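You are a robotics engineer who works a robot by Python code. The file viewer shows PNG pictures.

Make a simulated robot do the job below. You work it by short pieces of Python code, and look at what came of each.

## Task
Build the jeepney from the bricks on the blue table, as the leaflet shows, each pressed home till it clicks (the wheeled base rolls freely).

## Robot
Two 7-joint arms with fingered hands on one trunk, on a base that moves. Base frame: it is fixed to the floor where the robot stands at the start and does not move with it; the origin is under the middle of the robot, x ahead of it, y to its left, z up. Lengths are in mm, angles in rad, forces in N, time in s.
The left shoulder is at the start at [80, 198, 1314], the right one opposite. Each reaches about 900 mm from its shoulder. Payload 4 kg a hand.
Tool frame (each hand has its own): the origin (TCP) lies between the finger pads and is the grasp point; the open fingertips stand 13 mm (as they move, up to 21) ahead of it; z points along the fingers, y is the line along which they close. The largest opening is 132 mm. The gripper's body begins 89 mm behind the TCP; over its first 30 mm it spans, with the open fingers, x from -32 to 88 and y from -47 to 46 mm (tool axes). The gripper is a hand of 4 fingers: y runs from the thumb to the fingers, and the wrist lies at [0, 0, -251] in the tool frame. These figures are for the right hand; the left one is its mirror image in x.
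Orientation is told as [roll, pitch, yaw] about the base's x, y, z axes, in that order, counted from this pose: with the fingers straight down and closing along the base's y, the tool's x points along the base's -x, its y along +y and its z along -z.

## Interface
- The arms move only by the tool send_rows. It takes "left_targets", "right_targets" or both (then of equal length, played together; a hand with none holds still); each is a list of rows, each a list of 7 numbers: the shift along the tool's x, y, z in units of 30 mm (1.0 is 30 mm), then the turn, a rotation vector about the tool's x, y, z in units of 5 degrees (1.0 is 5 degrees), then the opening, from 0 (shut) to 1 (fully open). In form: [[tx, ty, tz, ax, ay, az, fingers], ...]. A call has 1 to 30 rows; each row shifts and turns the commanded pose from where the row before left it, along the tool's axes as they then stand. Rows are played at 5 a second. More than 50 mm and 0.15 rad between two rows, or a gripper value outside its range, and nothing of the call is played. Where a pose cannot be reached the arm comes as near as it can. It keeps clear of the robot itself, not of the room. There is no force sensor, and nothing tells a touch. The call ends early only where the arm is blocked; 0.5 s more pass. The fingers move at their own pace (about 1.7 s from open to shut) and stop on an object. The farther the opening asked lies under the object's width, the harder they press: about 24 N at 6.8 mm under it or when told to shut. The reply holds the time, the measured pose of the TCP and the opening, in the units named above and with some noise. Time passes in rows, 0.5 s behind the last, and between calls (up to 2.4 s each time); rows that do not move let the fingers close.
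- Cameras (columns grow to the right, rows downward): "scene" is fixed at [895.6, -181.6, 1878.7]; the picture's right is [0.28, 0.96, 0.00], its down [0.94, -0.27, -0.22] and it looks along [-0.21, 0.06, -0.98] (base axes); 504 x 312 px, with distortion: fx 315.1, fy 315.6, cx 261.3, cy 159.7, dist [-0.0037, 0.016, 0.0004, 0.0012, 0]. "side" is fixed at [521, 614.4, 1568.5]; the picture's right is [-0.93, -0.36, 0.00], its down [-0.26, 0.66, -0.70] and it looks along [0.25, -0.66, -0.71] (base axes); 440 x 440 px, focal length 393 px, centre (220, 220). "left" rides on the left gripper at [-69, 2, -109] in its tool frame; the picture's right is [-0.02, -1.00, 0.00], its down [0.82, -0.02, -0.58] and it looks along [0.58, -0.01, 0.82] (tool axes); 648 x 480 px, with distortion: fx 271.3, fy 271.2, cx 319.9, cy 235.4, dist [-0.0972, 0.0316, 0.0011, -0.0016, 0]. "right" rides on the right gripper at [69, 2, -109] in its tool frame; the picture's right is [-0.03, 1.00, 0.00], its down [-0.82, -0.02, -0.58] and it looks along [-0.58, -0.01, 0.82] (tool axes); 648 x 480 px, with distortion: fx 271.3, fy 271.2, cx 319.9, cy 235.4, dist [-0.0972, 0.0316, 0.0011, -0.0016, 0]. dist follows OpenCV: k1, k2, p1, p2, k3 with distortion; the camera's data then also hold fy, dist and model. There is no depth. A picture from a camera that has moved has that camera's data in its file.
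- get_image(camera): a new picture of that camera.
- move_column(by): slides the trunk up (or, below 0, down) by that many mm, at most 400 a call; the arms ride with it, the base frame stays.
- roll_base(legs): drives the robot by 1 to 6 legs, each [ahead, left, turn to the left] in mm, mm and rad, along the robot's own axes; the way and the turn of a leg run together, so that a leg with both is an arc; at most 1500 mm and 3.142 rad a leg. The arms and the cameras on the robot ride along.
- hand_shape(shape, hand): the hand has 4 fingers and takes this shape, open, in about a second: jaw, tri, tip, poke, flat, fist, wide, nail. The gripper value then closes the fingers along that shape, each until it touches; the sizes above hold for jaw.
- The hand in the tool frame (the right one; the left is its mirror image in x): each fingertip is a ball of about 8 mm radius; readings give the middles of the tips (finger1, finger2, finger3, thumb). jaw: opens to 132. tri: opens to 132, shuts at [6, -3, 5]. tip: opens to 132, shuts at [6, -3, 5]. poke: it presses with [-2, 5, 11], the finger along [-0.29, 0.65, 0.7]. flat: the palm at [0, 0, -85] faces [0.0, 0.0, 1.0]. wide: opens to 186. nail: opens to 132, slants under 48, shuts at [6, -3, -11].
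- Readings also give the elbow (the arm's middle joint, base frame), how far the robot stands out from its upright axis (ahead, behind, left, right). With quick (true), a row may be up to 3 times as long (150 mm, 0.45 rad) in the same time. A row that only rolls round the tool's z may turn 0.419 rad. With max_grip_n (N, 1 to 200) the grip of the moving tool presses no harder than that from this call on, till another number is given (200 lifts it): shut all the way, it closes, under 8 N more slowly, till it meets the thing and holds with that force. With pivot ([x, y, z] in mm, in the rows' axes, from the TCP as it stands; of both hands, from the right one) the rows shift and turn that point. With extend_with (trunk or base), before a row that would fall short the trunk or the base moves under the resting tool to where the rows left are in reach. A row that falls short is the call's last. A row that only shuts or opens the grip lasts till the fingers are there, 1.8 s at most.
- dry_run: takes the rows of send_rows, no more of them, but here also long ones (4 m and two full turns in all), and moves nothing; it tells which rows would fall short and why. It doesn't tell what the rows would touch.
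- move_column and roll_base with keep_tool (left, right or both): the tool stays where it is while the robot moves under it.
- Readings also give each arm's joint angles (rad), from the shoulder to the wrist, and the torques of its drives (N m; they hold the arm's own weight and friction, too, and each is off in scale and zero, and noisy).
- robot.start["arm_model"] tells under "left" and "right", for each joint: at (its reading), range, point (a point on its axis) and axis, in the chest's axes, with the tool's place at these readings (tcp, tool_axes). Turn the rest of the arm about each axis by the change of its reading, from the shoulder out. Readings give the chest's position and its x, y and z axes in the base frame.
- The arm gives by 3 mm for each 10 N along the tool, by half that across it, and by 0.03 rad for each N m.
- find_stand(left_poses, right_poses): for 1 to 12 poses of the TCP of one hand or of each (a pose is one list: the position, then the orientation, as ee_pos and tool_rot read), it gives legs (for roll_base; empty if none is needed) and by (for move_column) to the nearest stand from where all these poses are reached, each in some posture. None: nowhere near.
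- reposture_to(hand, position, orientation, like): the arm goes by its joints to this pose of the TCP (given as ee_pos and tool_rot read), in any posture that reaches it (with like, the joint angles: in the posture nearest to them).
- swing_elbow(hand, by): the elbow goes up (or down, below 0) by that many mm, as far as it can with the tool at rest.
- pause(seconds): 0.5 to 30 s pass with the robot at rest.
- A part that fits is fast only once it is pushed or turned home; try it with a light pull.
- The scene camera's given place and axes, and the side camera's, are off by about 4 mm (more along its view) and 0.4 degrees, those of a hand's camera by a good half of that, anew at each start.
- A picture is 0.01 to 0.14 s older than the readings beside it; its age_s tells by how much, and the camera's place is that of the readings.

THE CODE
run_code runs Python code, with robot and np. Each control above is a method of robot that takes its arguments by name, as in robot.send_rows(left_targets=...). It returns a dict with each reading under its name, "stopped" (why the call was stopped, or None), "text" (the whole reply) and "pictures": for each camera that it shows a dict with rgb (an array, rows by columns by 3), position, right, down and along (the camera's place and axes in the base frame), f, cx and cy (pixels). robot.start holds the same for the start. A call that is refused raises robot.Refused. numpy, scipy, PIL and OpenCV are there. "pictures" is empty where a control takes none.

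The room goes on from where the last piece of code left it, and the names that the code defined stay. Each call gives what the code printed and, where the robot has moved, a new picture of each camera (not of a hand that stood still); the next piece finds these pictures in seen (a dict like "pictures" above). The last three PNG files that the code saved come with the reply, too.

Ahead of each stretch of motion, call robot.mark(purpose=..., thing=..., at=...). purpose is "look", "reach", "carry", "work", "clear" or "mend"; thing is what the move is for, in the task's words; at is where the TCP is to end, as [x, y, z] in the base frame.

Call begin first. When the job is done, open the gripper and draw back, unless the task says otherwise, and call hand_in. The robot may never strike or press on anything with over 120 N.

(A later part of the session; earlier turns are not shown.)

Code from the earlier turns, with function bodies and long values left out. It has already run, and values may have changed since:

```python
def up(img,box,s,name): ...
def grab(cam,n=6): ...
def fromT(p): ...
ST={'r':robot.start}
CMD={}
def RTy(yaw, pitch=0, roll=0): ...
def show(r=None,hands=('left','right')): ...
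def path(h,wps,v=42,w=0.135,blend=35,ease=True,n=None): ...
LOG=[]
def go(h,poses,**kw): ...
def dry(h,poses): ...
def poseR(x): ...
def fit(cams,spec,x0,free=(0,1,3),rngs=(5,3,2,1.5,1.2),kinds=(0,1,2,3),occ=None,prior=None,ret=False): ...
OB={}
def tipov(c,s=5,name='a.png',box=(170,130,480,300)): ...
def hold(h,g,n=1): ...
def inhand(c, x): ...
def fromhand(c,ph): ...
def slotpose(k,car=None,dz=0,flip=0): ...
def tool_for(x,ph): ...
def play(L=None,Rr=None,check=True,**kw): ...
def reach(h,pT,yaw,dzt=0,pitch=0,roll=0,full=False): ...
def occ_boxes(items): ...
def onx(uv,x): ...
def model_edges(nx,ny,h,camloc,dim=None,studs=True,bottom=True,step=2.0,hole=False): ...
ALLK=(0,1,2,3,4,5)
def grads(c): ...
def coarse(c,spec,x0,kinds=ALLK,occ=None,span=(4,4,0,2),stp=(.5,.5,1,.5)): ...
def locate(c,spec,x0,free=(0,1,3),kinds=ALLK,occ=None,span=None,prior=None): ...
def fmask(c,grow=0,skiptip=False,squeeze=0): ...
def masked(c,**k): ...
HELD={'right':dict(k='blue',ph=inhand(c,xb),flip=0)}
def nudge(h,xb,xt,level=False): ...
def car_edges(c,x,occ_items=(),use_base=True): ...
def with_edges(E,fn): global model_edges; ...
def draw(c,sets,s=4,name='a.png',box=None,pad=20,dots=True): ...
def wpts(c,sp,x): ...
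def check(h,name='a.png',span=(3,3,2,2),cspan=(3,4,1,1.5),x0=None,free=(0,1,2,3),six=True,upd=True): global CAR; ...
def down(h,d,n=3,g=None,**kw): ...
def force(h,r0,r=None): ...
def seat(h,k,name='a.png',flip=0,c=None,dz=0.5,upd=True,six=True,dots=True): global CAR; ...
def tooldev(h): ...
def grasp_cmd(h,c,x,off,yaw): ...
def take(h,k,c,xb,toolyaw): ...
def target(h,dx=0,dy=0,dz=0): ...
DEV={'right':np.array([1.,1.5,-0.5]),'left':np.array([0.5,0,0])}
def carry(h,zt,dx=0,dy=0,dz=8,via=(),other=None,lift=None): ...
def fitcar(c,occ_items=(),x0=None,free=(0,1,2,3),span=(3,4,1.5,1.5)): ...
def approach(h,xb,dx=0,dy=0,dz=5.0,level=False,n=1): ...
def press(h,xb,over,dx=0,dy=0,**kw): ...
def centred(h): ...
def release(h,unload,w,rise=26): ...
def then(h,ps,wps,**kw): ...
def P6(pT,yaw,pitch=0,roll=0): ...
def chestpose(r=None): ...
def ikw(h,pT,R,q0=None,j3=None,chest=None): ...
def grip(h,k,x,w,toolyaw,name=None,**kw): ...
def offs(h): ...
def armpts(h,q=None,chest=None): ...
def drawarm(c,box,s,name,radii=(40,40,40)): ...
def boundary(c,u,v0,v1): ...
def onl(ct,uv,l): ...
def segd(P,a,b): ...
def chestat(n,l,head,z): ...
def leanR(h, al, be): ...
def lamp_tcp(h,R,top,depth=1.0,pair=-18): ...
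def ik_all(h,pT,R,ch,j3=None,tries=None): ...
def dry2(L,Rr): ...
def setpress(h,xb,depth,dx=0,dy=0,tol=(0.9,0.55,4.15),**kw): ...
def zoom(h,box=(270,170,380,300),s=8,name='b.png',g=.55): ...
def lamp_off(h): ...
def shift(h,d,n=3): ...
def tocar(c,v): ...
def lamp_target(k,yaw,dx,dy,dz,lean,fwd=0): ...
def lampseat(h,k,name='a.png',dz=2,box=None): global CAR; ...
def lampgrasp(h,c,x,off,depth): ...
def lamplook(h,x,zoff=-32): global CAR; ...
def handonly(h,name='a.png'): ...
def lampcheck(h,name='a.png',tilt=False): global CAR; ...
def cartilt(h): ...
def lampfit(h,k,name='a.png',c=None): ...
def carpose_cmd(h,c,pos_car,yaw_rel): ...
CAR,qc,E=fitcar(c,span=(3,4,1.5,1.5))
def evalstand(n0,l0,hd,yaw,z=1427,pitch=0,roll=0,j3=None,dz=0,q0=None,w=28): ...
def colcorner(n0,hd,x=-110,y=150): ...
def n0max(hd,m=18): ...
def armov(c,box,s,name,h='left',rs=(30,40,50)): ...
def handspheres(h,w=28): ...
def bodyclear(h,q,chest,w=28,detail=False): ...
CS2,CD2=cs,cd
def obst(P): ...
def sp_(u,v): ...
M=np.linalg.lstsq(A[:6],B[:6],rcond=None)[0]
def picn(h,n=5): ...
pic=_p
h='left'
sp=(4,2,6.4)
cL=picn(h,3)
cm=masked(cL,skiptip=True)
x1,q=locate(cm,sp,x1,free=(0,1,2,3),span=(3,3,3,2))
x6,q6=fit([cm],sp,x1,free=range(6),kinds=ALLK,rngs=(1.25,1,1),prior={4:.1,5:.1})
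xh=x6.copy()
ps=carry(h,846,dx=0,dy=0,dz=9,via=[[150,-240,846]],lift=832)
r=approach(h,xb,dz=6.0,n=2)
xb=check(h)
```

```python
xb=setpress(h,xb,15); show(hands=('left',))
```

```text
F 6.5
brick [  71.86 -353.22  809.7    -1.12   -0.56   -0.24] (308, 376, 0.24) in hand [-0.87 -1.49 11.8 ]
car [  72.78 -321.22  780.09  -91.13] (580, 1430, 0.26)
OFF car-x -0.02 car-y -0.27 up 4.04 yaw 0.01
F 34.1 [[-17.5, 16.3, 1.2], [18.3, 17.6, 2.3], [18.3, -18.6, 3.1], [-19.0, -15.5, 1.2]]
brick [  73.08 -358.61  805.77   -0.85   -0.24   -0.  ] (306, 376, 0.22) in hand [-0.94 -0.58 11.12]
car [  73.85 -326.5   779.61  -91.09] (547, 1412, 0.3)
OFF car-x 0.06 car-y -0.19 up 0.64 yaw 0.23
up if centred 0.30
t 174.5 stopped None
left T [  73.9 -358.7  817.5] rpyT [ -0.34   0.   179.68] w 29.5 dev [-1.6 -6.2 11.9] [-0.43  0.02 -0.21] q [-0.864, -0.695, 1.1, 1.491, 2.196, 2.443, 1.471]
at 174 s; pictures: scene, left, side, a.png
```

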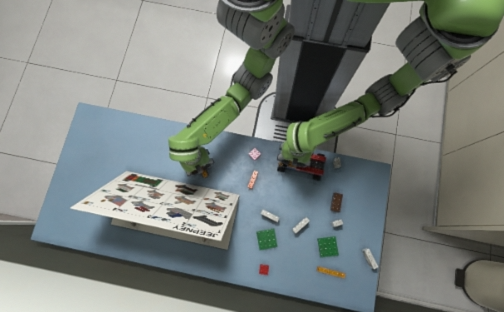

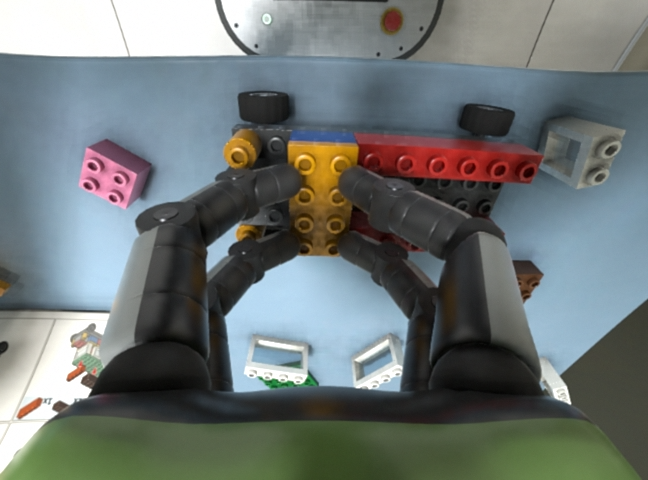

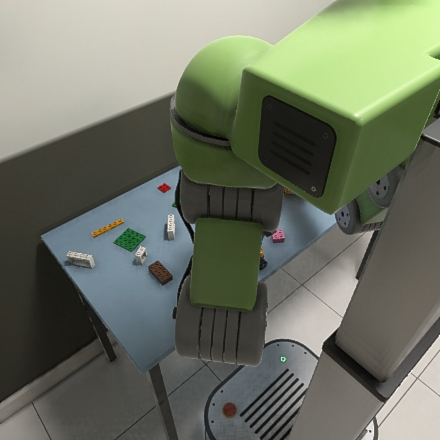

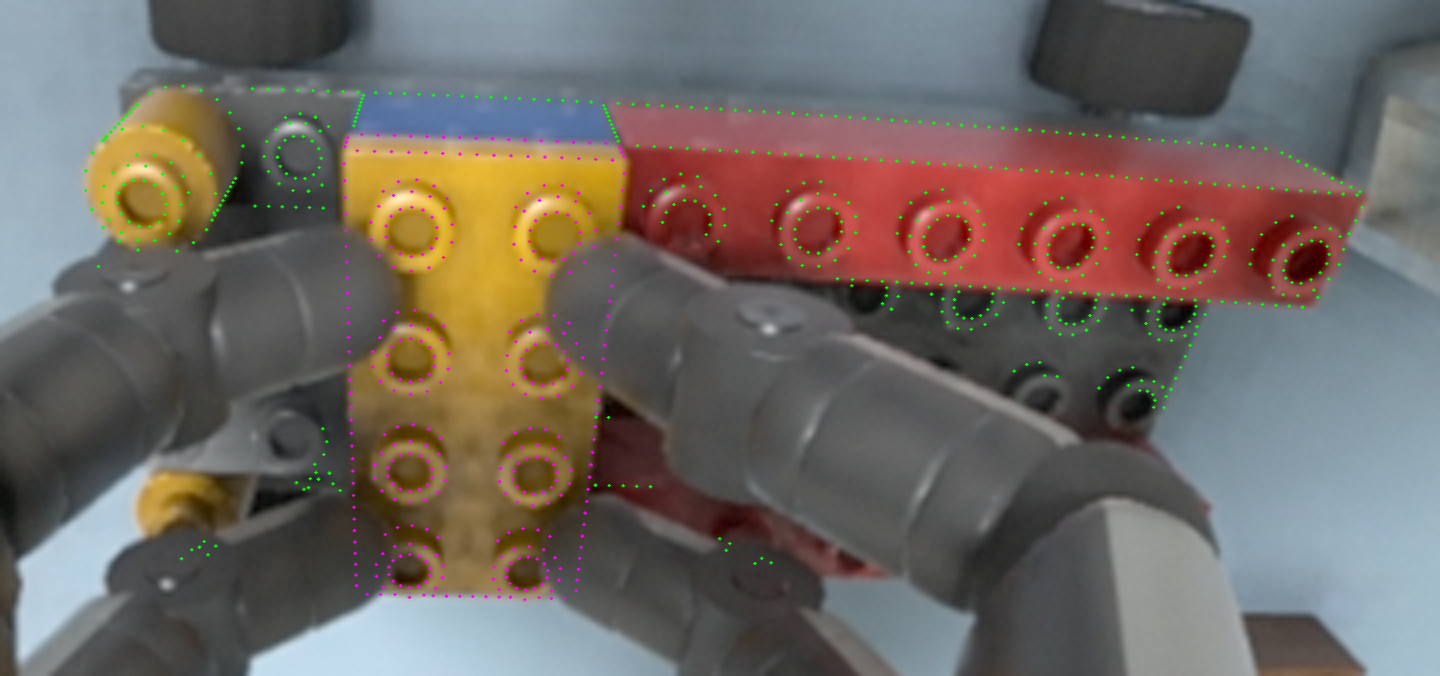

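```python
r0=LOG[-3][1]; r=down(h,6,n=2); print('F',force(h,r0)); xb=check(h,name=None); centred(h)
r=go(h,release(h,19,40,rise=22)); c=seat(h,'y24',flip=0)
```

```text
F 48.2
brick [  72.95 -359.13  806.28   -1.04    0.08   -0.21] (298, 376, 0.21) in hand [-0.99 -0.04 10.71]
car [  73.79 -326.95  780.07  -91.12] (524, 1401, 0.27)
OFF car-x 0.15 car-y -0.22 up 0.67 yaw 0.08
up if centred 0.27
car [  72.85 -323.69  779.98  -90.98] (562, 1480, 0.25) | y24 OFF car-x 0.30 car-y 0.02 up -0.69 yaw 0.03 tilt -2.57 -0.42 (204, 380, 0.24) | up if centred -0.24 (213, 380, 0.28)
at 178 s; pictures: scene, left, side, a.png
```

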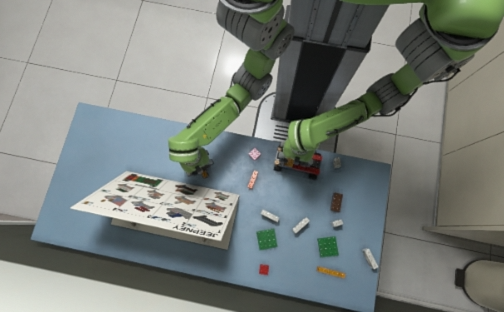

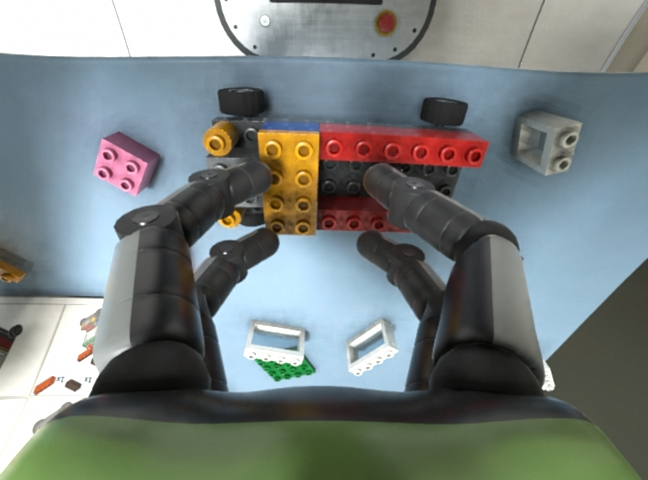

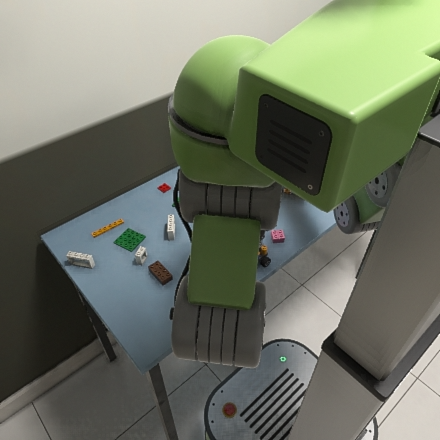

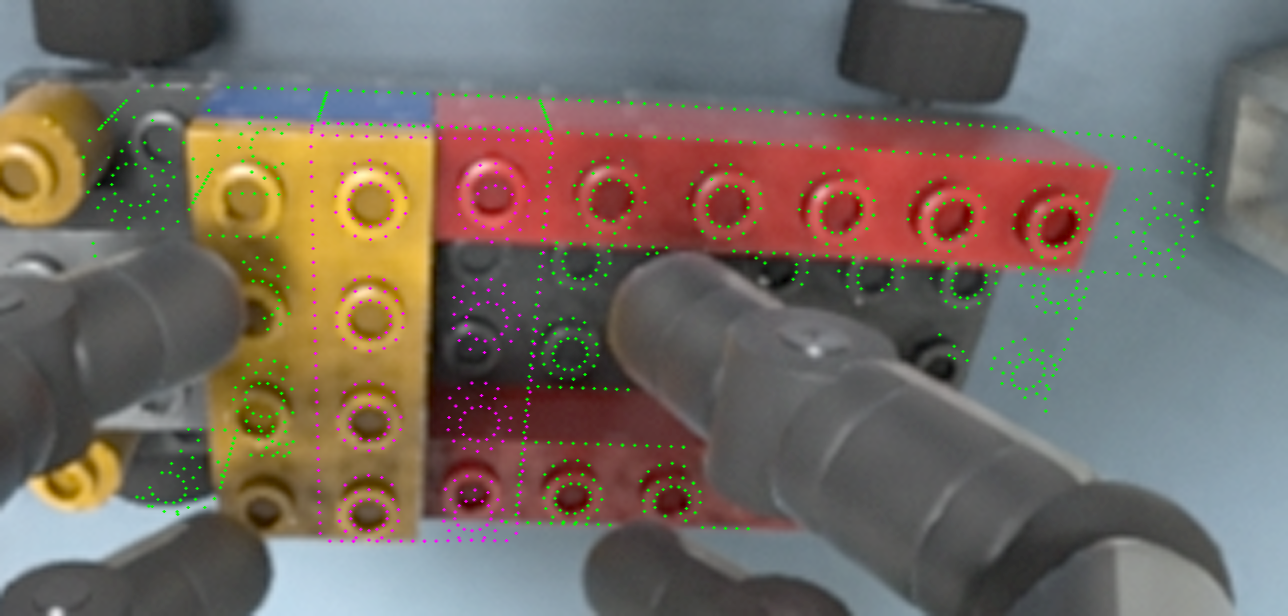

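```python
def refind(c,items=(),offs_=(-24,-16,-8,0,8,16,24)):
    global CAR
    cB=masked(c,grow=1.5,squeeze=2); best=[]
    for d in offs_:
        x0=CAR.copy(); x0[:3]+=poseR(CAR)@[d,0,0]
        car,q,E=fitcar(cB,items,x0=x0,span=(2,4,1,1.5)); best.append((q[0]/q[1]/max(q[2],.2)**.5,d,car,q))
    best.sort(key=lambda b:-b[0]); print('refind',[(round(b[0],2),b[1]) for b in best[:4]],best[0][2][:4]); CAR=best[0][2]
refind(c); c=seat(h,'y24',c=c)
```

```text
refind [(1.19, 16), (0.8, 0), (0.57, -16), (0.51, 24)] [  72.47 -339.84  780.17  -91.15]
car [  72.54 -339.76  779.98  -91.17] (761, 1449, 0.24) | y24 OFF car-x 0.13 car-y -0.08 up 0.36 yaw -0.09 tilt -0.78 -0.05 (300, 379, 0.22) | up if centred 0.21 (308, 379, 0.24)
at 178 s; pictures: a.png
```

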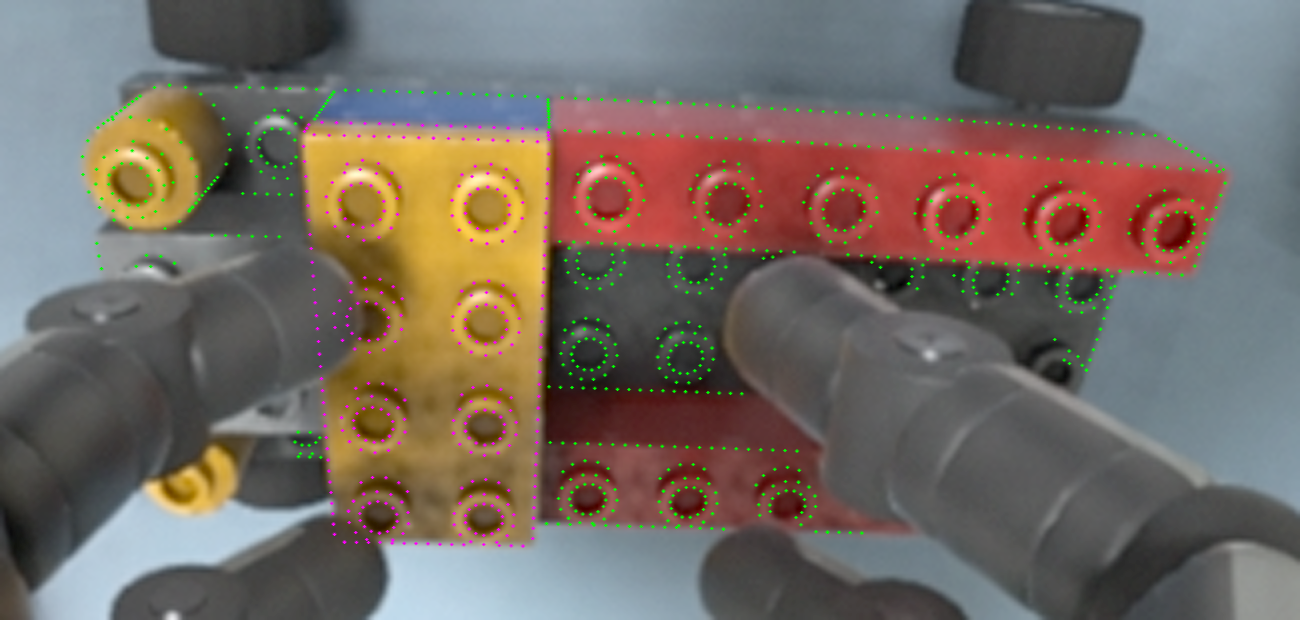

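```python
HELD['right']['k']='y16N'; DEV['right']=np.array([0,0,-0.5])
xa=OB['y16a'][1]; p,R,g=CMD['left']
L=path('left',[(p+[0,0,14],None,None),(fromT([260,-230,858]),RTy(130),None),(fromT([xa[0],xa[1],828]),RTy(xa[3]),32/132),(fromT([xa[0],xa[1],790]),None,None)],v=44,w=.145,blend=40)
Rr=carry('right',848,dx=-3,dy=0,dz=9,via=[[170,-540,846]],lift=822)
Rr=hold('right',CMD['right'][2],1)+Rr
print(len(L),len(Rr),dry2(L,Rr)); N=max(len(L),len(Rr)); print([int(np.linalg.norm(L[min(i,len(L)-1)][0]-Rr[min(i,len(Rr)-1)][0])) for i in range(N)])
r=play(L,Rr); show(); c=pic('right'); refind(c,[((6,1,6.4),fromhand(c,HELD['right']['ph']))],offs_=(-8,0,8,16)); xb=check('right')
```

```text
14 14 every row is in reach
[348, 357, 355, 334, 315, 300, 296, 299, 312, 334, 363, 396, 405, 405]
t 181.8 stopped None
left T [ 424.  -158.5  790.3] rpyT [ 0.06 -0.11 87.78] w 33.9 dev [-0.9 -0.7  0.3] [0.12 0.05 0.21] q [-0.049, 0.403, 0.775, 0.358, 2.548, 1.864, -0.597]
right T [  47.6 -303.   826.7] rpyT [ 1.38  1.03 88.18] w 9.2 dev [-0.6 -0.   0.8] [-0.4   0.17 -0.07] q [-0.948, -0.524, 0.799, 1.749, 1.902, 2.813, -0.253]
refind [(0.87, -8), (0.86, 0), (0.61, 8), (0.61, 16)] [  74.47 -337.03  780.39  -91.12]
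brick [  51.21 -305.95  813.47   87.79    0.11    0.53] (143, 315, 0.4) in hand [ 3.52 -1.55 12.43]
car [  74.48 -337.02  780.37  -91.09] (624, 1451, 0.25)
OFF car-x 1.41 car-y 0.16 up 7.54 yaw -1.12
at 182 s; pictures: scene, right, left, side, a.png
```

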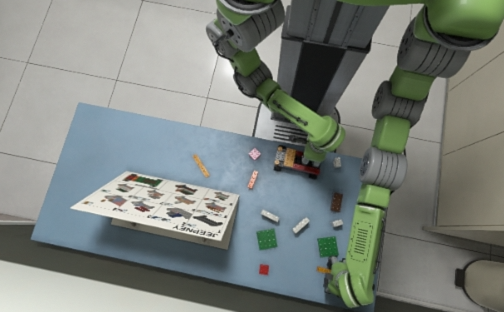

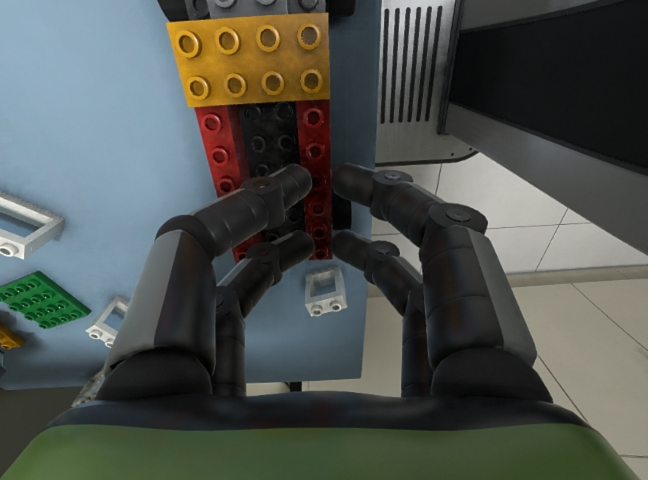

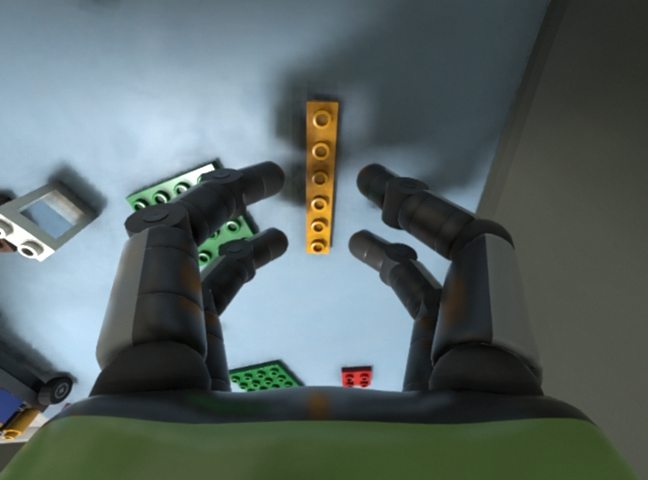

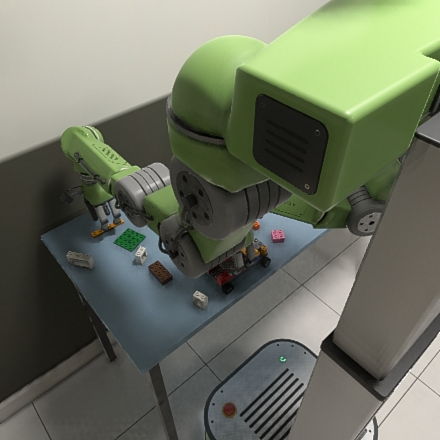

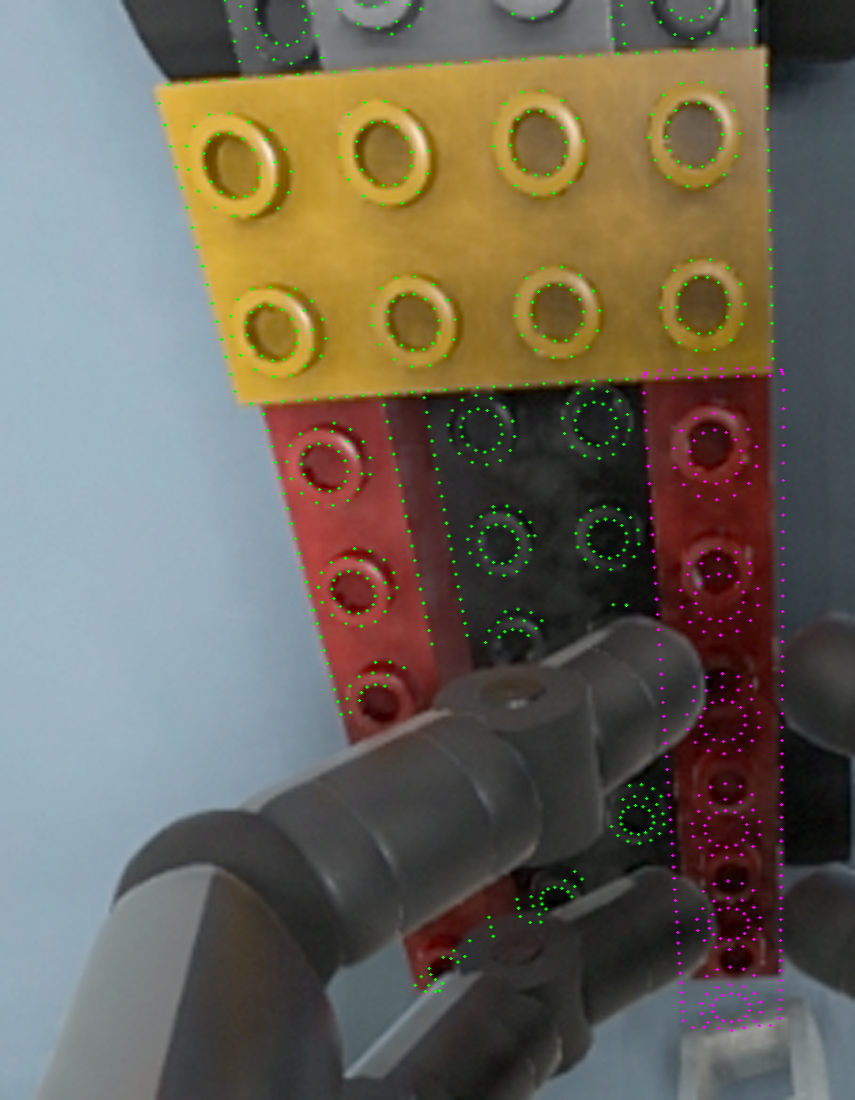

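```python
for t,rr,cm_ in LOG[-11:]: print(t,rr['right_gripper_width'],np.round(rr['right_fingertips'],0)[:,1:].tolist(),round(cm_['right'][2]*132,1))
cs=grab('scene'); up((255*(cs['rgb']/255.)**.7).astype(np.uint8),(170,130,290,200),9,'a.png')
x1,q=fit([cs],(6,1,6.4),np.r_[OB['y16b'][1][:2]-[11,1],755.2,40],free=(0,1,3),rngs=(3,2,1.5,1.2,1),kinds=(0,1,2)); print(x1,q,np.r_[x1[:2],1]@M)
x0,q=fit([CS2],(6,1,6.4),np.r_[OB['y16b'][1][:2]-[11,1],755.2,40],free=(0,1,3),rngs=(3,2,1.5,1.2,1),kinds=(0,1,2)); print(x0,q)
```

```text
162.5 16.3 [[9.0, 2.0], [8.0, 2.0], [-11.0, 2.0], [-9.0, 2.0]] 8.5
164.4 16.2 [[9.0, 2.0], [8.0, 2.0], [-10.0, 3.0], [-9.0, 2.0]] 8.5
165.7 16.2 [[9.0, 2.0], [8.0, 2.0], [-10.0, 3.0], [-9.0, 2.0]] 8.5
167.0 16.2 [[9.0, 2.0], [8.0, 2.0], [-10.0, 3.0], [-9.0, 2.0]] 8.5
171.2 16.2 [[9.0, 2.0], [8.0, 2.0], [-10.0, 3.0], [-9.0, 2.0]] 8.5
172.1 16.2 [[9.0, 2.0], [8.0, 2.0], [-10.0, 3.0], [-9.0, 2.0]] 8.5
173.2 16.2 [[9.0, 2.0], [8.0, 2.0], [-10.0, 3.0], [-9.0, 2.0]] 8.5
174.5 16.2 [[9.0, 2.0], [8.0, 2.0], [-10.0, 3.0], [-9.0, 2.0]] 8.5
175.2 16.2 [[9.0, 2.0], [8.0, 2.0], [-10.0, 3.0], [-9.0, 2.0]] 8.5
177.5 15.0 [[3.0, -0.0], [3.0, 0.0], [-8.0, 2.0], [-8.0, 1.0]] 8.5
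181.8 9.2 [[13.0, 5.0], [12.0, 5.0], [-11.0, 5.0], [-12.0, 6.0]] 8.5
[ 146.18 -678.    755.2    46.2     0.      0.  ] (177, 177, 0.14) [ 162.94 -677.45]
[ 147.61 -679.06  755.2    41.49    0.      0.  ] (177, 177, 0.24)
at 182 s; pictures: a.png
```

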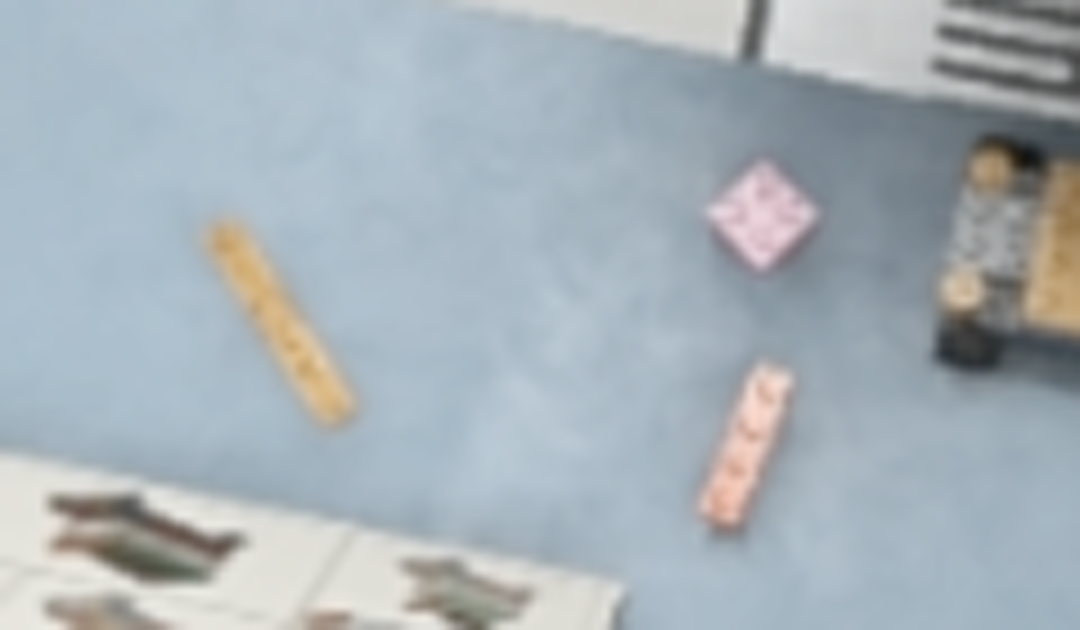

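```python
sp=(6,1,6.4); OB['y16b'][1]=np.r_[157.3,-676.2,755.2,44.5,0,0]; xb=OB['y16b'][1]
cL=picn('left',3); cm=masked(cL); xa,q=locate(cm,sp,OB['y16a'][1],free=(0,1,2,3),span=(5,5,2,2)); print(xa,q,inhand(cL,xa)[0])
pl,Rl=grasp_cmd('left',cL,xa,(0,-0.4,8.6),xa[3])
L=hold('left',CMD['left'][2],6)+path('left',[(pl+[0,0,9],Rl,27/132),(pl,Rl,25/132)],n=6,blend=5)
p,R,g=CMD['right']
Rr=path('right',[(p+[0,0,16],None,None),(fromT([165,-500,842]),RTy(70),30/132),(fromT([175,-600,825]),RTy(55),None),(fromT([xb[0],xb[1],802]),RTy(xb[3]),32/132),(fromT([xb[0],xb[1],786]),None,None)],v=44,w=.14,blend=40)
print(len(Rr),dry2(L,Rr)); rb=ST['r']
robot.mark(purpose='mend',thing='yellow 1x6 plate',at=fromT([xb[0],xb[1],764]).tolist())
r=play(L,Rr); show(); print(force('left',rb))
cL=pic('left'); xa,q=locate(masked(cL),sp,xa,free=(0,1,2,3),span=(3,3,2,2)); print('left',xa,q,inhand(cL,xa)[0])
cR=picn('right',3); xb,q=locate(masked(cR),sp,xb,free=(0,1,2,3),span=(5,5,2,3)); print('right',xb,q,inhand(cR,xb)[0])
```

```text
[ 423.91 -159.66  754.01   87.75    0.      0.  ] (293, 317, 0.25) [ 0.42 -0.11 34.88]
12 every row is in reach
t 185.0 stopped None
left T [ 424.6 -159.4  765.8] rpyT [-0.11 -0.11 87.72] w 25.2 dev [ 0.1 -1.2  2.1] [0.2  0.   0.09] q [-0.051, 0.449, 0.67, 0.358, 2.59, 1.775, -0.552]
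right T [ 156.7 -675.3  785.5] rpyT [ 0.   -0.23 44.29] w 31.0 dev [-0.6  0.9 -0.5] [ 0.16 -0.16 -0.21] q [0.501, -0.459, 0.709, 1.66, 2.197, 2.452, -0.639]
4.0
left [ 423.92 -159.84  755.31   87.48    0.      0.  ] (284, 315, 0.26) [-1.13  1.66  9.4 ]
right [ 156.81 -678.66  756.39   45.43    0.      0.  ] (304, 316, 0.21) [ 1.84 -0.32 29.67]
at 185 s; pictures: scene, right, left, side
```

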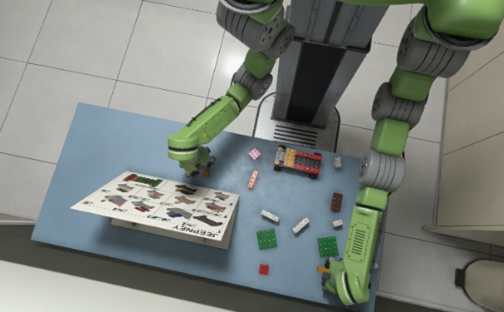

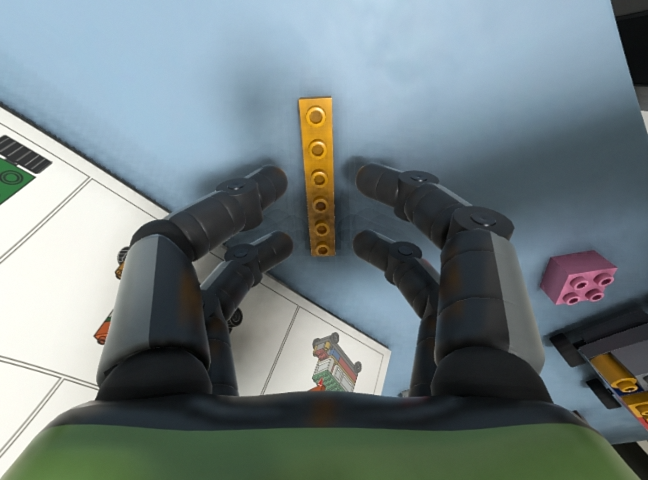

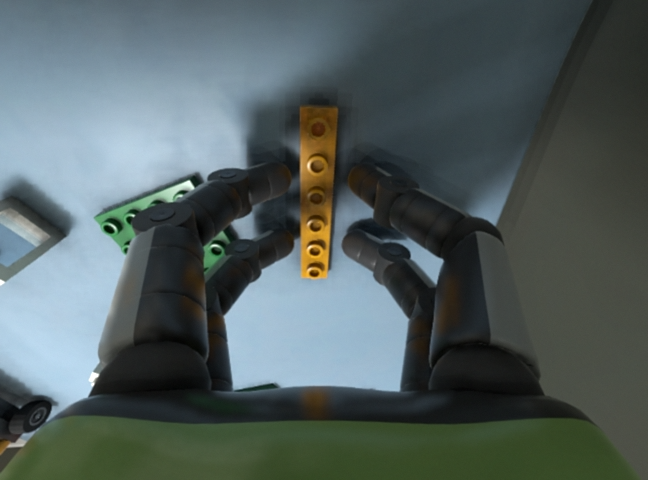

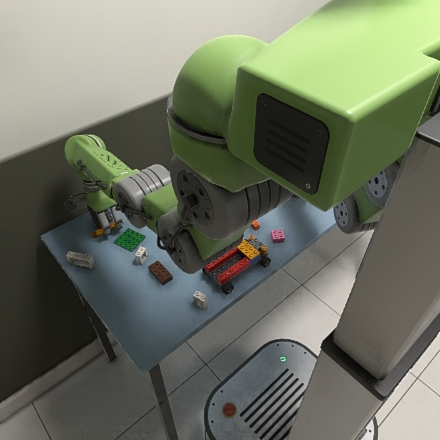

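```python
h='left'; robot.mark(purpose='reach',thing='yellow 1x6 plate',at=CMD[h][0].tolist())
r=go(h,hold(h,0),max_grip_n=6); show(hands=('left',)); print(force(h,rb),r['left_fingertips'])
def inh(h,sp,x,name='a.png',span=(3,3,3,2),n=2):
    c=picn(h,n); cm=masked(c,skiptip=True); x1,q=locate(cm,sp,x,free=(0,1,2,3),span=span); x6,q6=fit([cm],sp,x1,free=range(6),kinds=ALLK,rngs=(1.25,1,1),prior={4:.1,5:.1})
    print(h,x1[:4],q,'tilt',x6[4:],'in hand',inhand(c,x1)[0],'w',c['w'],np.round(c['tips'],1)[:,1:].tolist())
    if name: zoom(h,box=(230,130,410,290),s=6,name=name,g=.6)
    return c,x1,x6
cL,xa,x6=inh(h,sp,xa)
```

```text
t 185.7 stopped None
left T [ 425.1 -159.7  766. ] rpyT [-0.23 -0.11 87.61] w 11.7 dev [ 0.6 -1.5  2.3] [ 0.2  -0.11 -0.03] q [-0.051, 0.447, 0.67, 0.36, 2.588, 1.775, -0.553]
5.3 [[-17.6, 16.0, 4.6], [18.4, 15.3, 4.4], [17.8, -14.2, 5.0], [-19.4, -13.1, 6.2]]
left [ 424.47 -159.37  754.34   88.62] (289, 315, 0.26) tilt [-1.41 -0.07] in hand [-1.53  0.95  9.66] w 11.7 [[16.0, 4.6], [15.3, 4.4], [-14.2, 5.0], [-13.1, 6.2]]
at 186 s; pictures: scene, left, side, a.png
```

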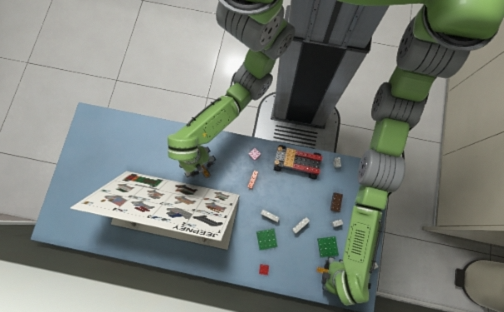

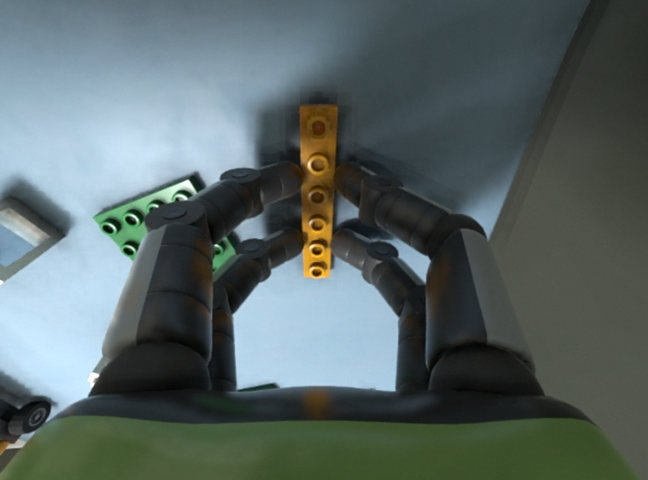

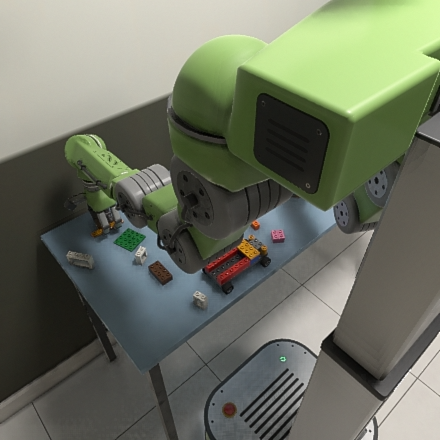

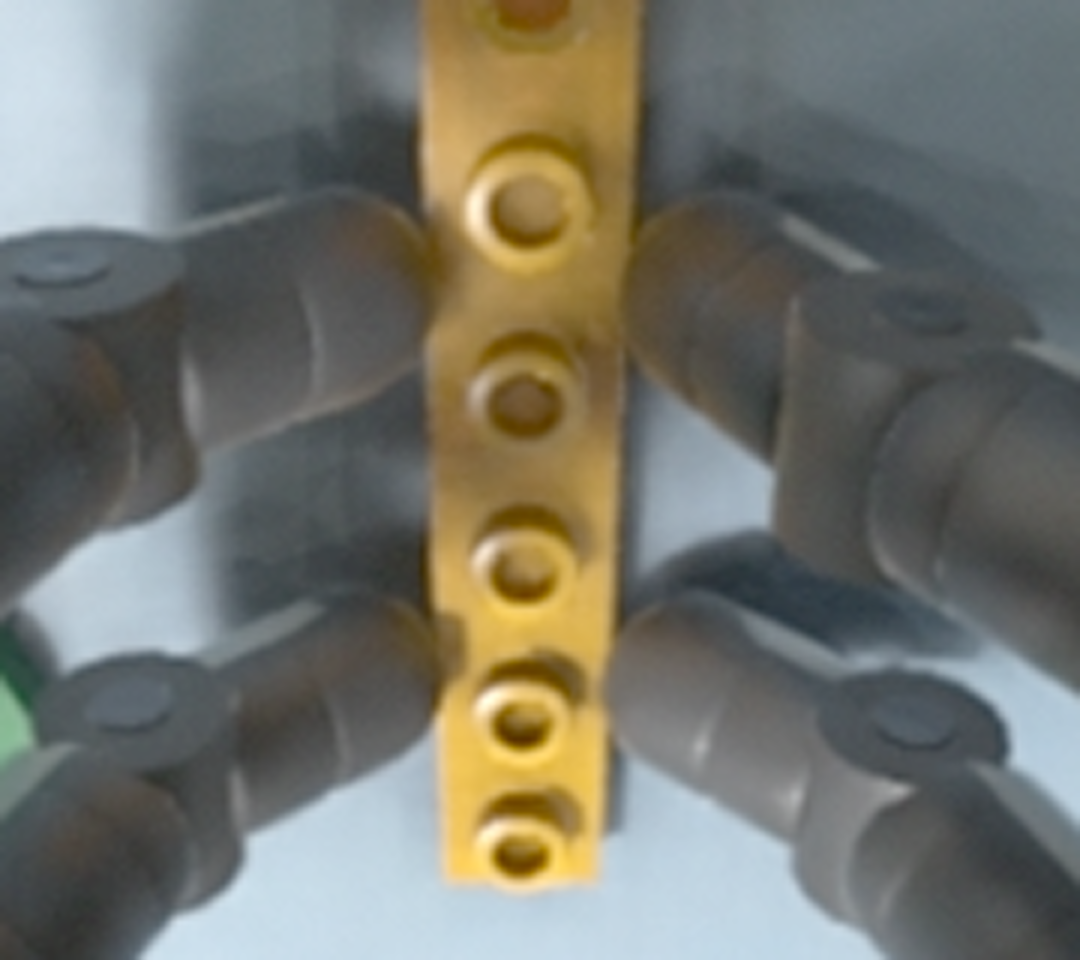

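```python
p,R,g=CMD[h]; robot.mark(purpose='carry',thing='yellow 1x6 plate',at=(p+[0,0,11]).tolist())
r=go(h,hold(h,0,2)+[(p+[0,0,z],R,g) for z in (2.5,5,8,11)]); show(hands=('left',))
cL,xa1,x6=inh(h,sp,xa+[0,0,4,0,0,0],span=(3,3,5,2))
```

```text
t 187.3 stopped None
left T [ 422.9 -160.7  774.3] rpyT [ 0.17 -0.06 87.61] w 7.8 dev [-1.7 -2.5 -0.4] [ 0.16  0.29 -0.03] q [-0.051, 0.426, 0.712, 0.363, 2.571, 1.813, -0.571]
left [ 423.09 -159.35  760.9    87.48] (219, 315, 0.26) tilt [ 0.62 -0.22] in hand [-1.29 -0.13 12.82] w 7.8 [[9.8, 2.8], [10.2, 4.2], [-9.2, 4.3], [-6.8, 3.7]]
at 187 s; pictures: scene, left, side, a.png
```

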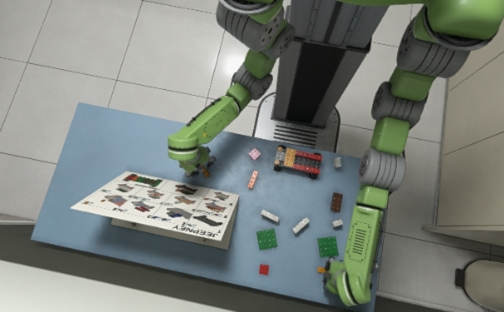

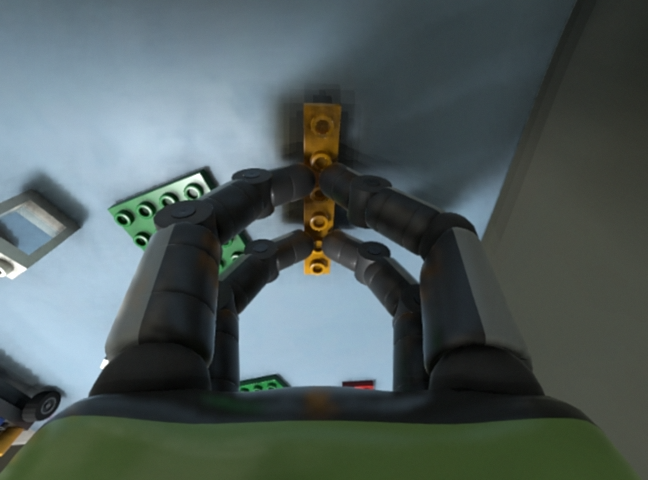

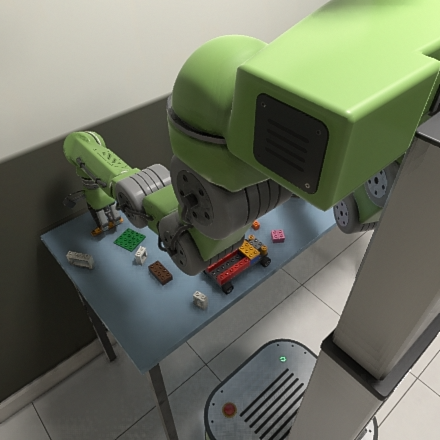

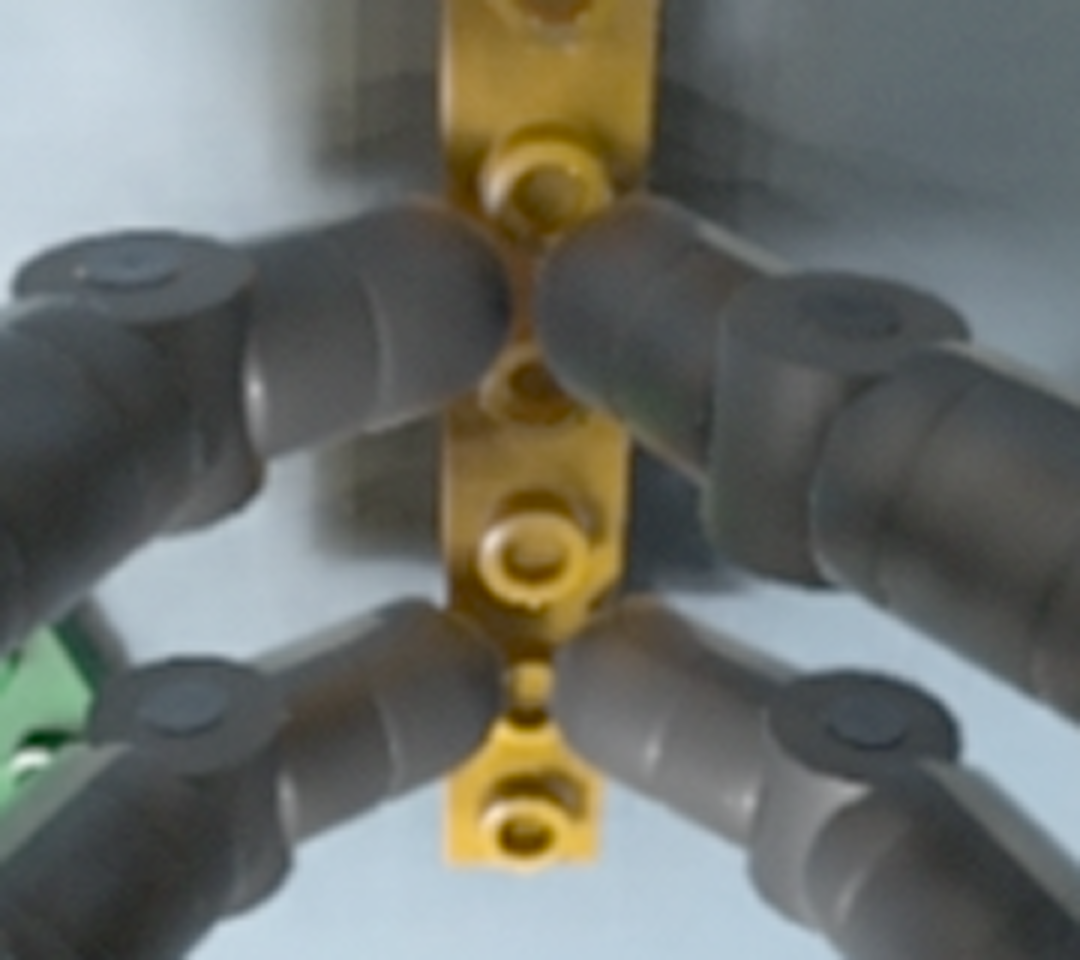

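```python
p,R,g=CMD[h]; p2=p-[0,0,11.5]+R@[6.7,0,0]
robot.mark(purpose='mend',thing='yellow 1x6 plate',at=p2.tolist())
r=go(h,[(p-[0,0,3],R,0),(p-[0,0,5.5],R,0),(p-[0,0,5.5],R,24/132),(p-[0,0,6]+R@[3.5,0,0],R,24/132),(p-[0,0,8]+R@[6.7,0,0],R,24/132),(p2,R,24/132)],max_grip_n=10); show(hands=('left',)); print(force(h,rb))
cL,xa,x6=inh(h,sp,xa,span=(4,4,3,2))
```

```text
t 189.6 stopped None
left T [ 423.6 -167.4  764.1] rpyT [ 0.06 -0.06 87.61] w 22.7 dev [-0.6 -2.5  0.9] [ 0.15  0.17 -0.03] q [-0.063, 0.449, 0.667, 0.363, 2.587, 1.78, -0.545]
3.4
left [ 422.98 -159.    753.93   86.83] (291, 315, 0.26) tilt [-2.17 -0.05] in hand [-8.25  0.76 10.15] w 22.7 [[20.2, 5.8], [20.1, 6.0], [-19.3, 5.5], [-19.6, 6.0]]
at 190 s; pictures: scene, left, side, a.png
```

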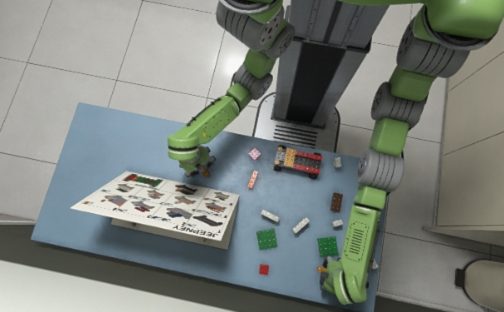

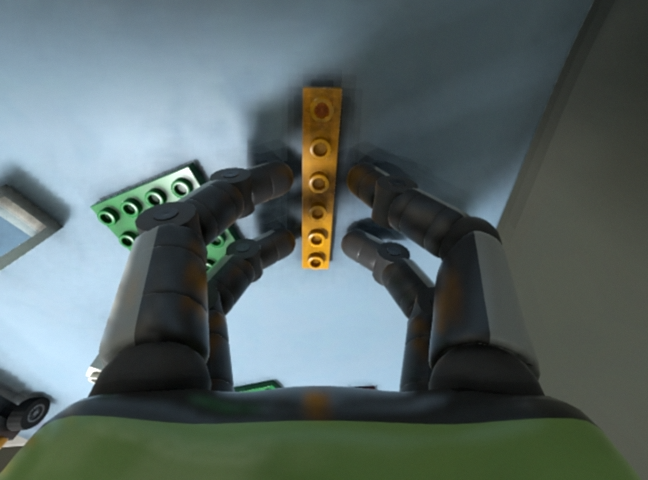

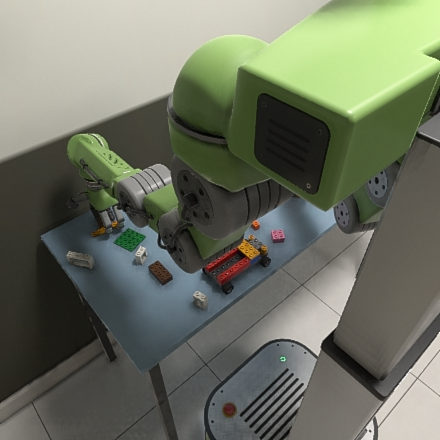

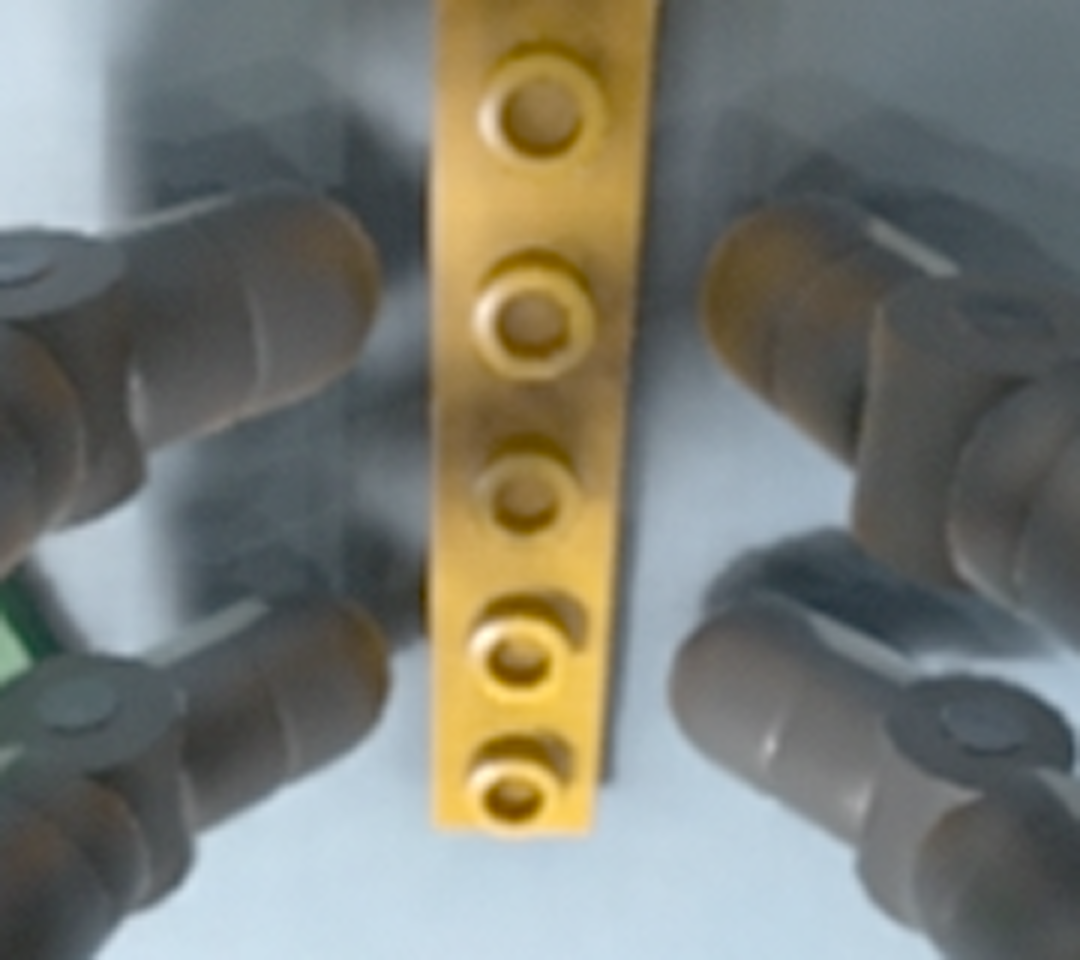

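```python
p,R,g=CMD[h]
r=go(h,[(p-[0,0,.5],R,0)]*5,max_grip_n=10); print(force(h,rb)); cL,xa,x6=inh(h,sp,xa,name='b.png')
robot.mark(purpose='carry',thing='yellow 1x6 plate',at=(p+[0,0,11]).tolist())
r=go(h,[(p+[0,0,z],R,0) for z in (2.5,5,8,11)]); cL,xa1,x6=inh(h,sp,xa+[0,0,5,0,0,0],span=(3,3,5,2))
```

```text
8.7
left [ 422.84 -157.03  754.27   88.49] (231, 310, 0.29) tilt [ 0.4 -0.4] in hand [-8.4   0.96 12.03] w 8.0 [[11.0, 4.2], [10.2, 3.8], [-9.5, 4.7], [-8.8, 5.0]]
left [ 423.17 -157.91  758.93   87.72] (208, 310, 0.31) tilt [-3.15  0.12] in hand [-8.39  1.39 12.89] w 5.5 [[10.8, 5.4], [10.7, 4.6], [-8.8, 3.6], [-6.3, 4.2]]
at 192 s; pictures: scene, left, side, b.png, a.png
```

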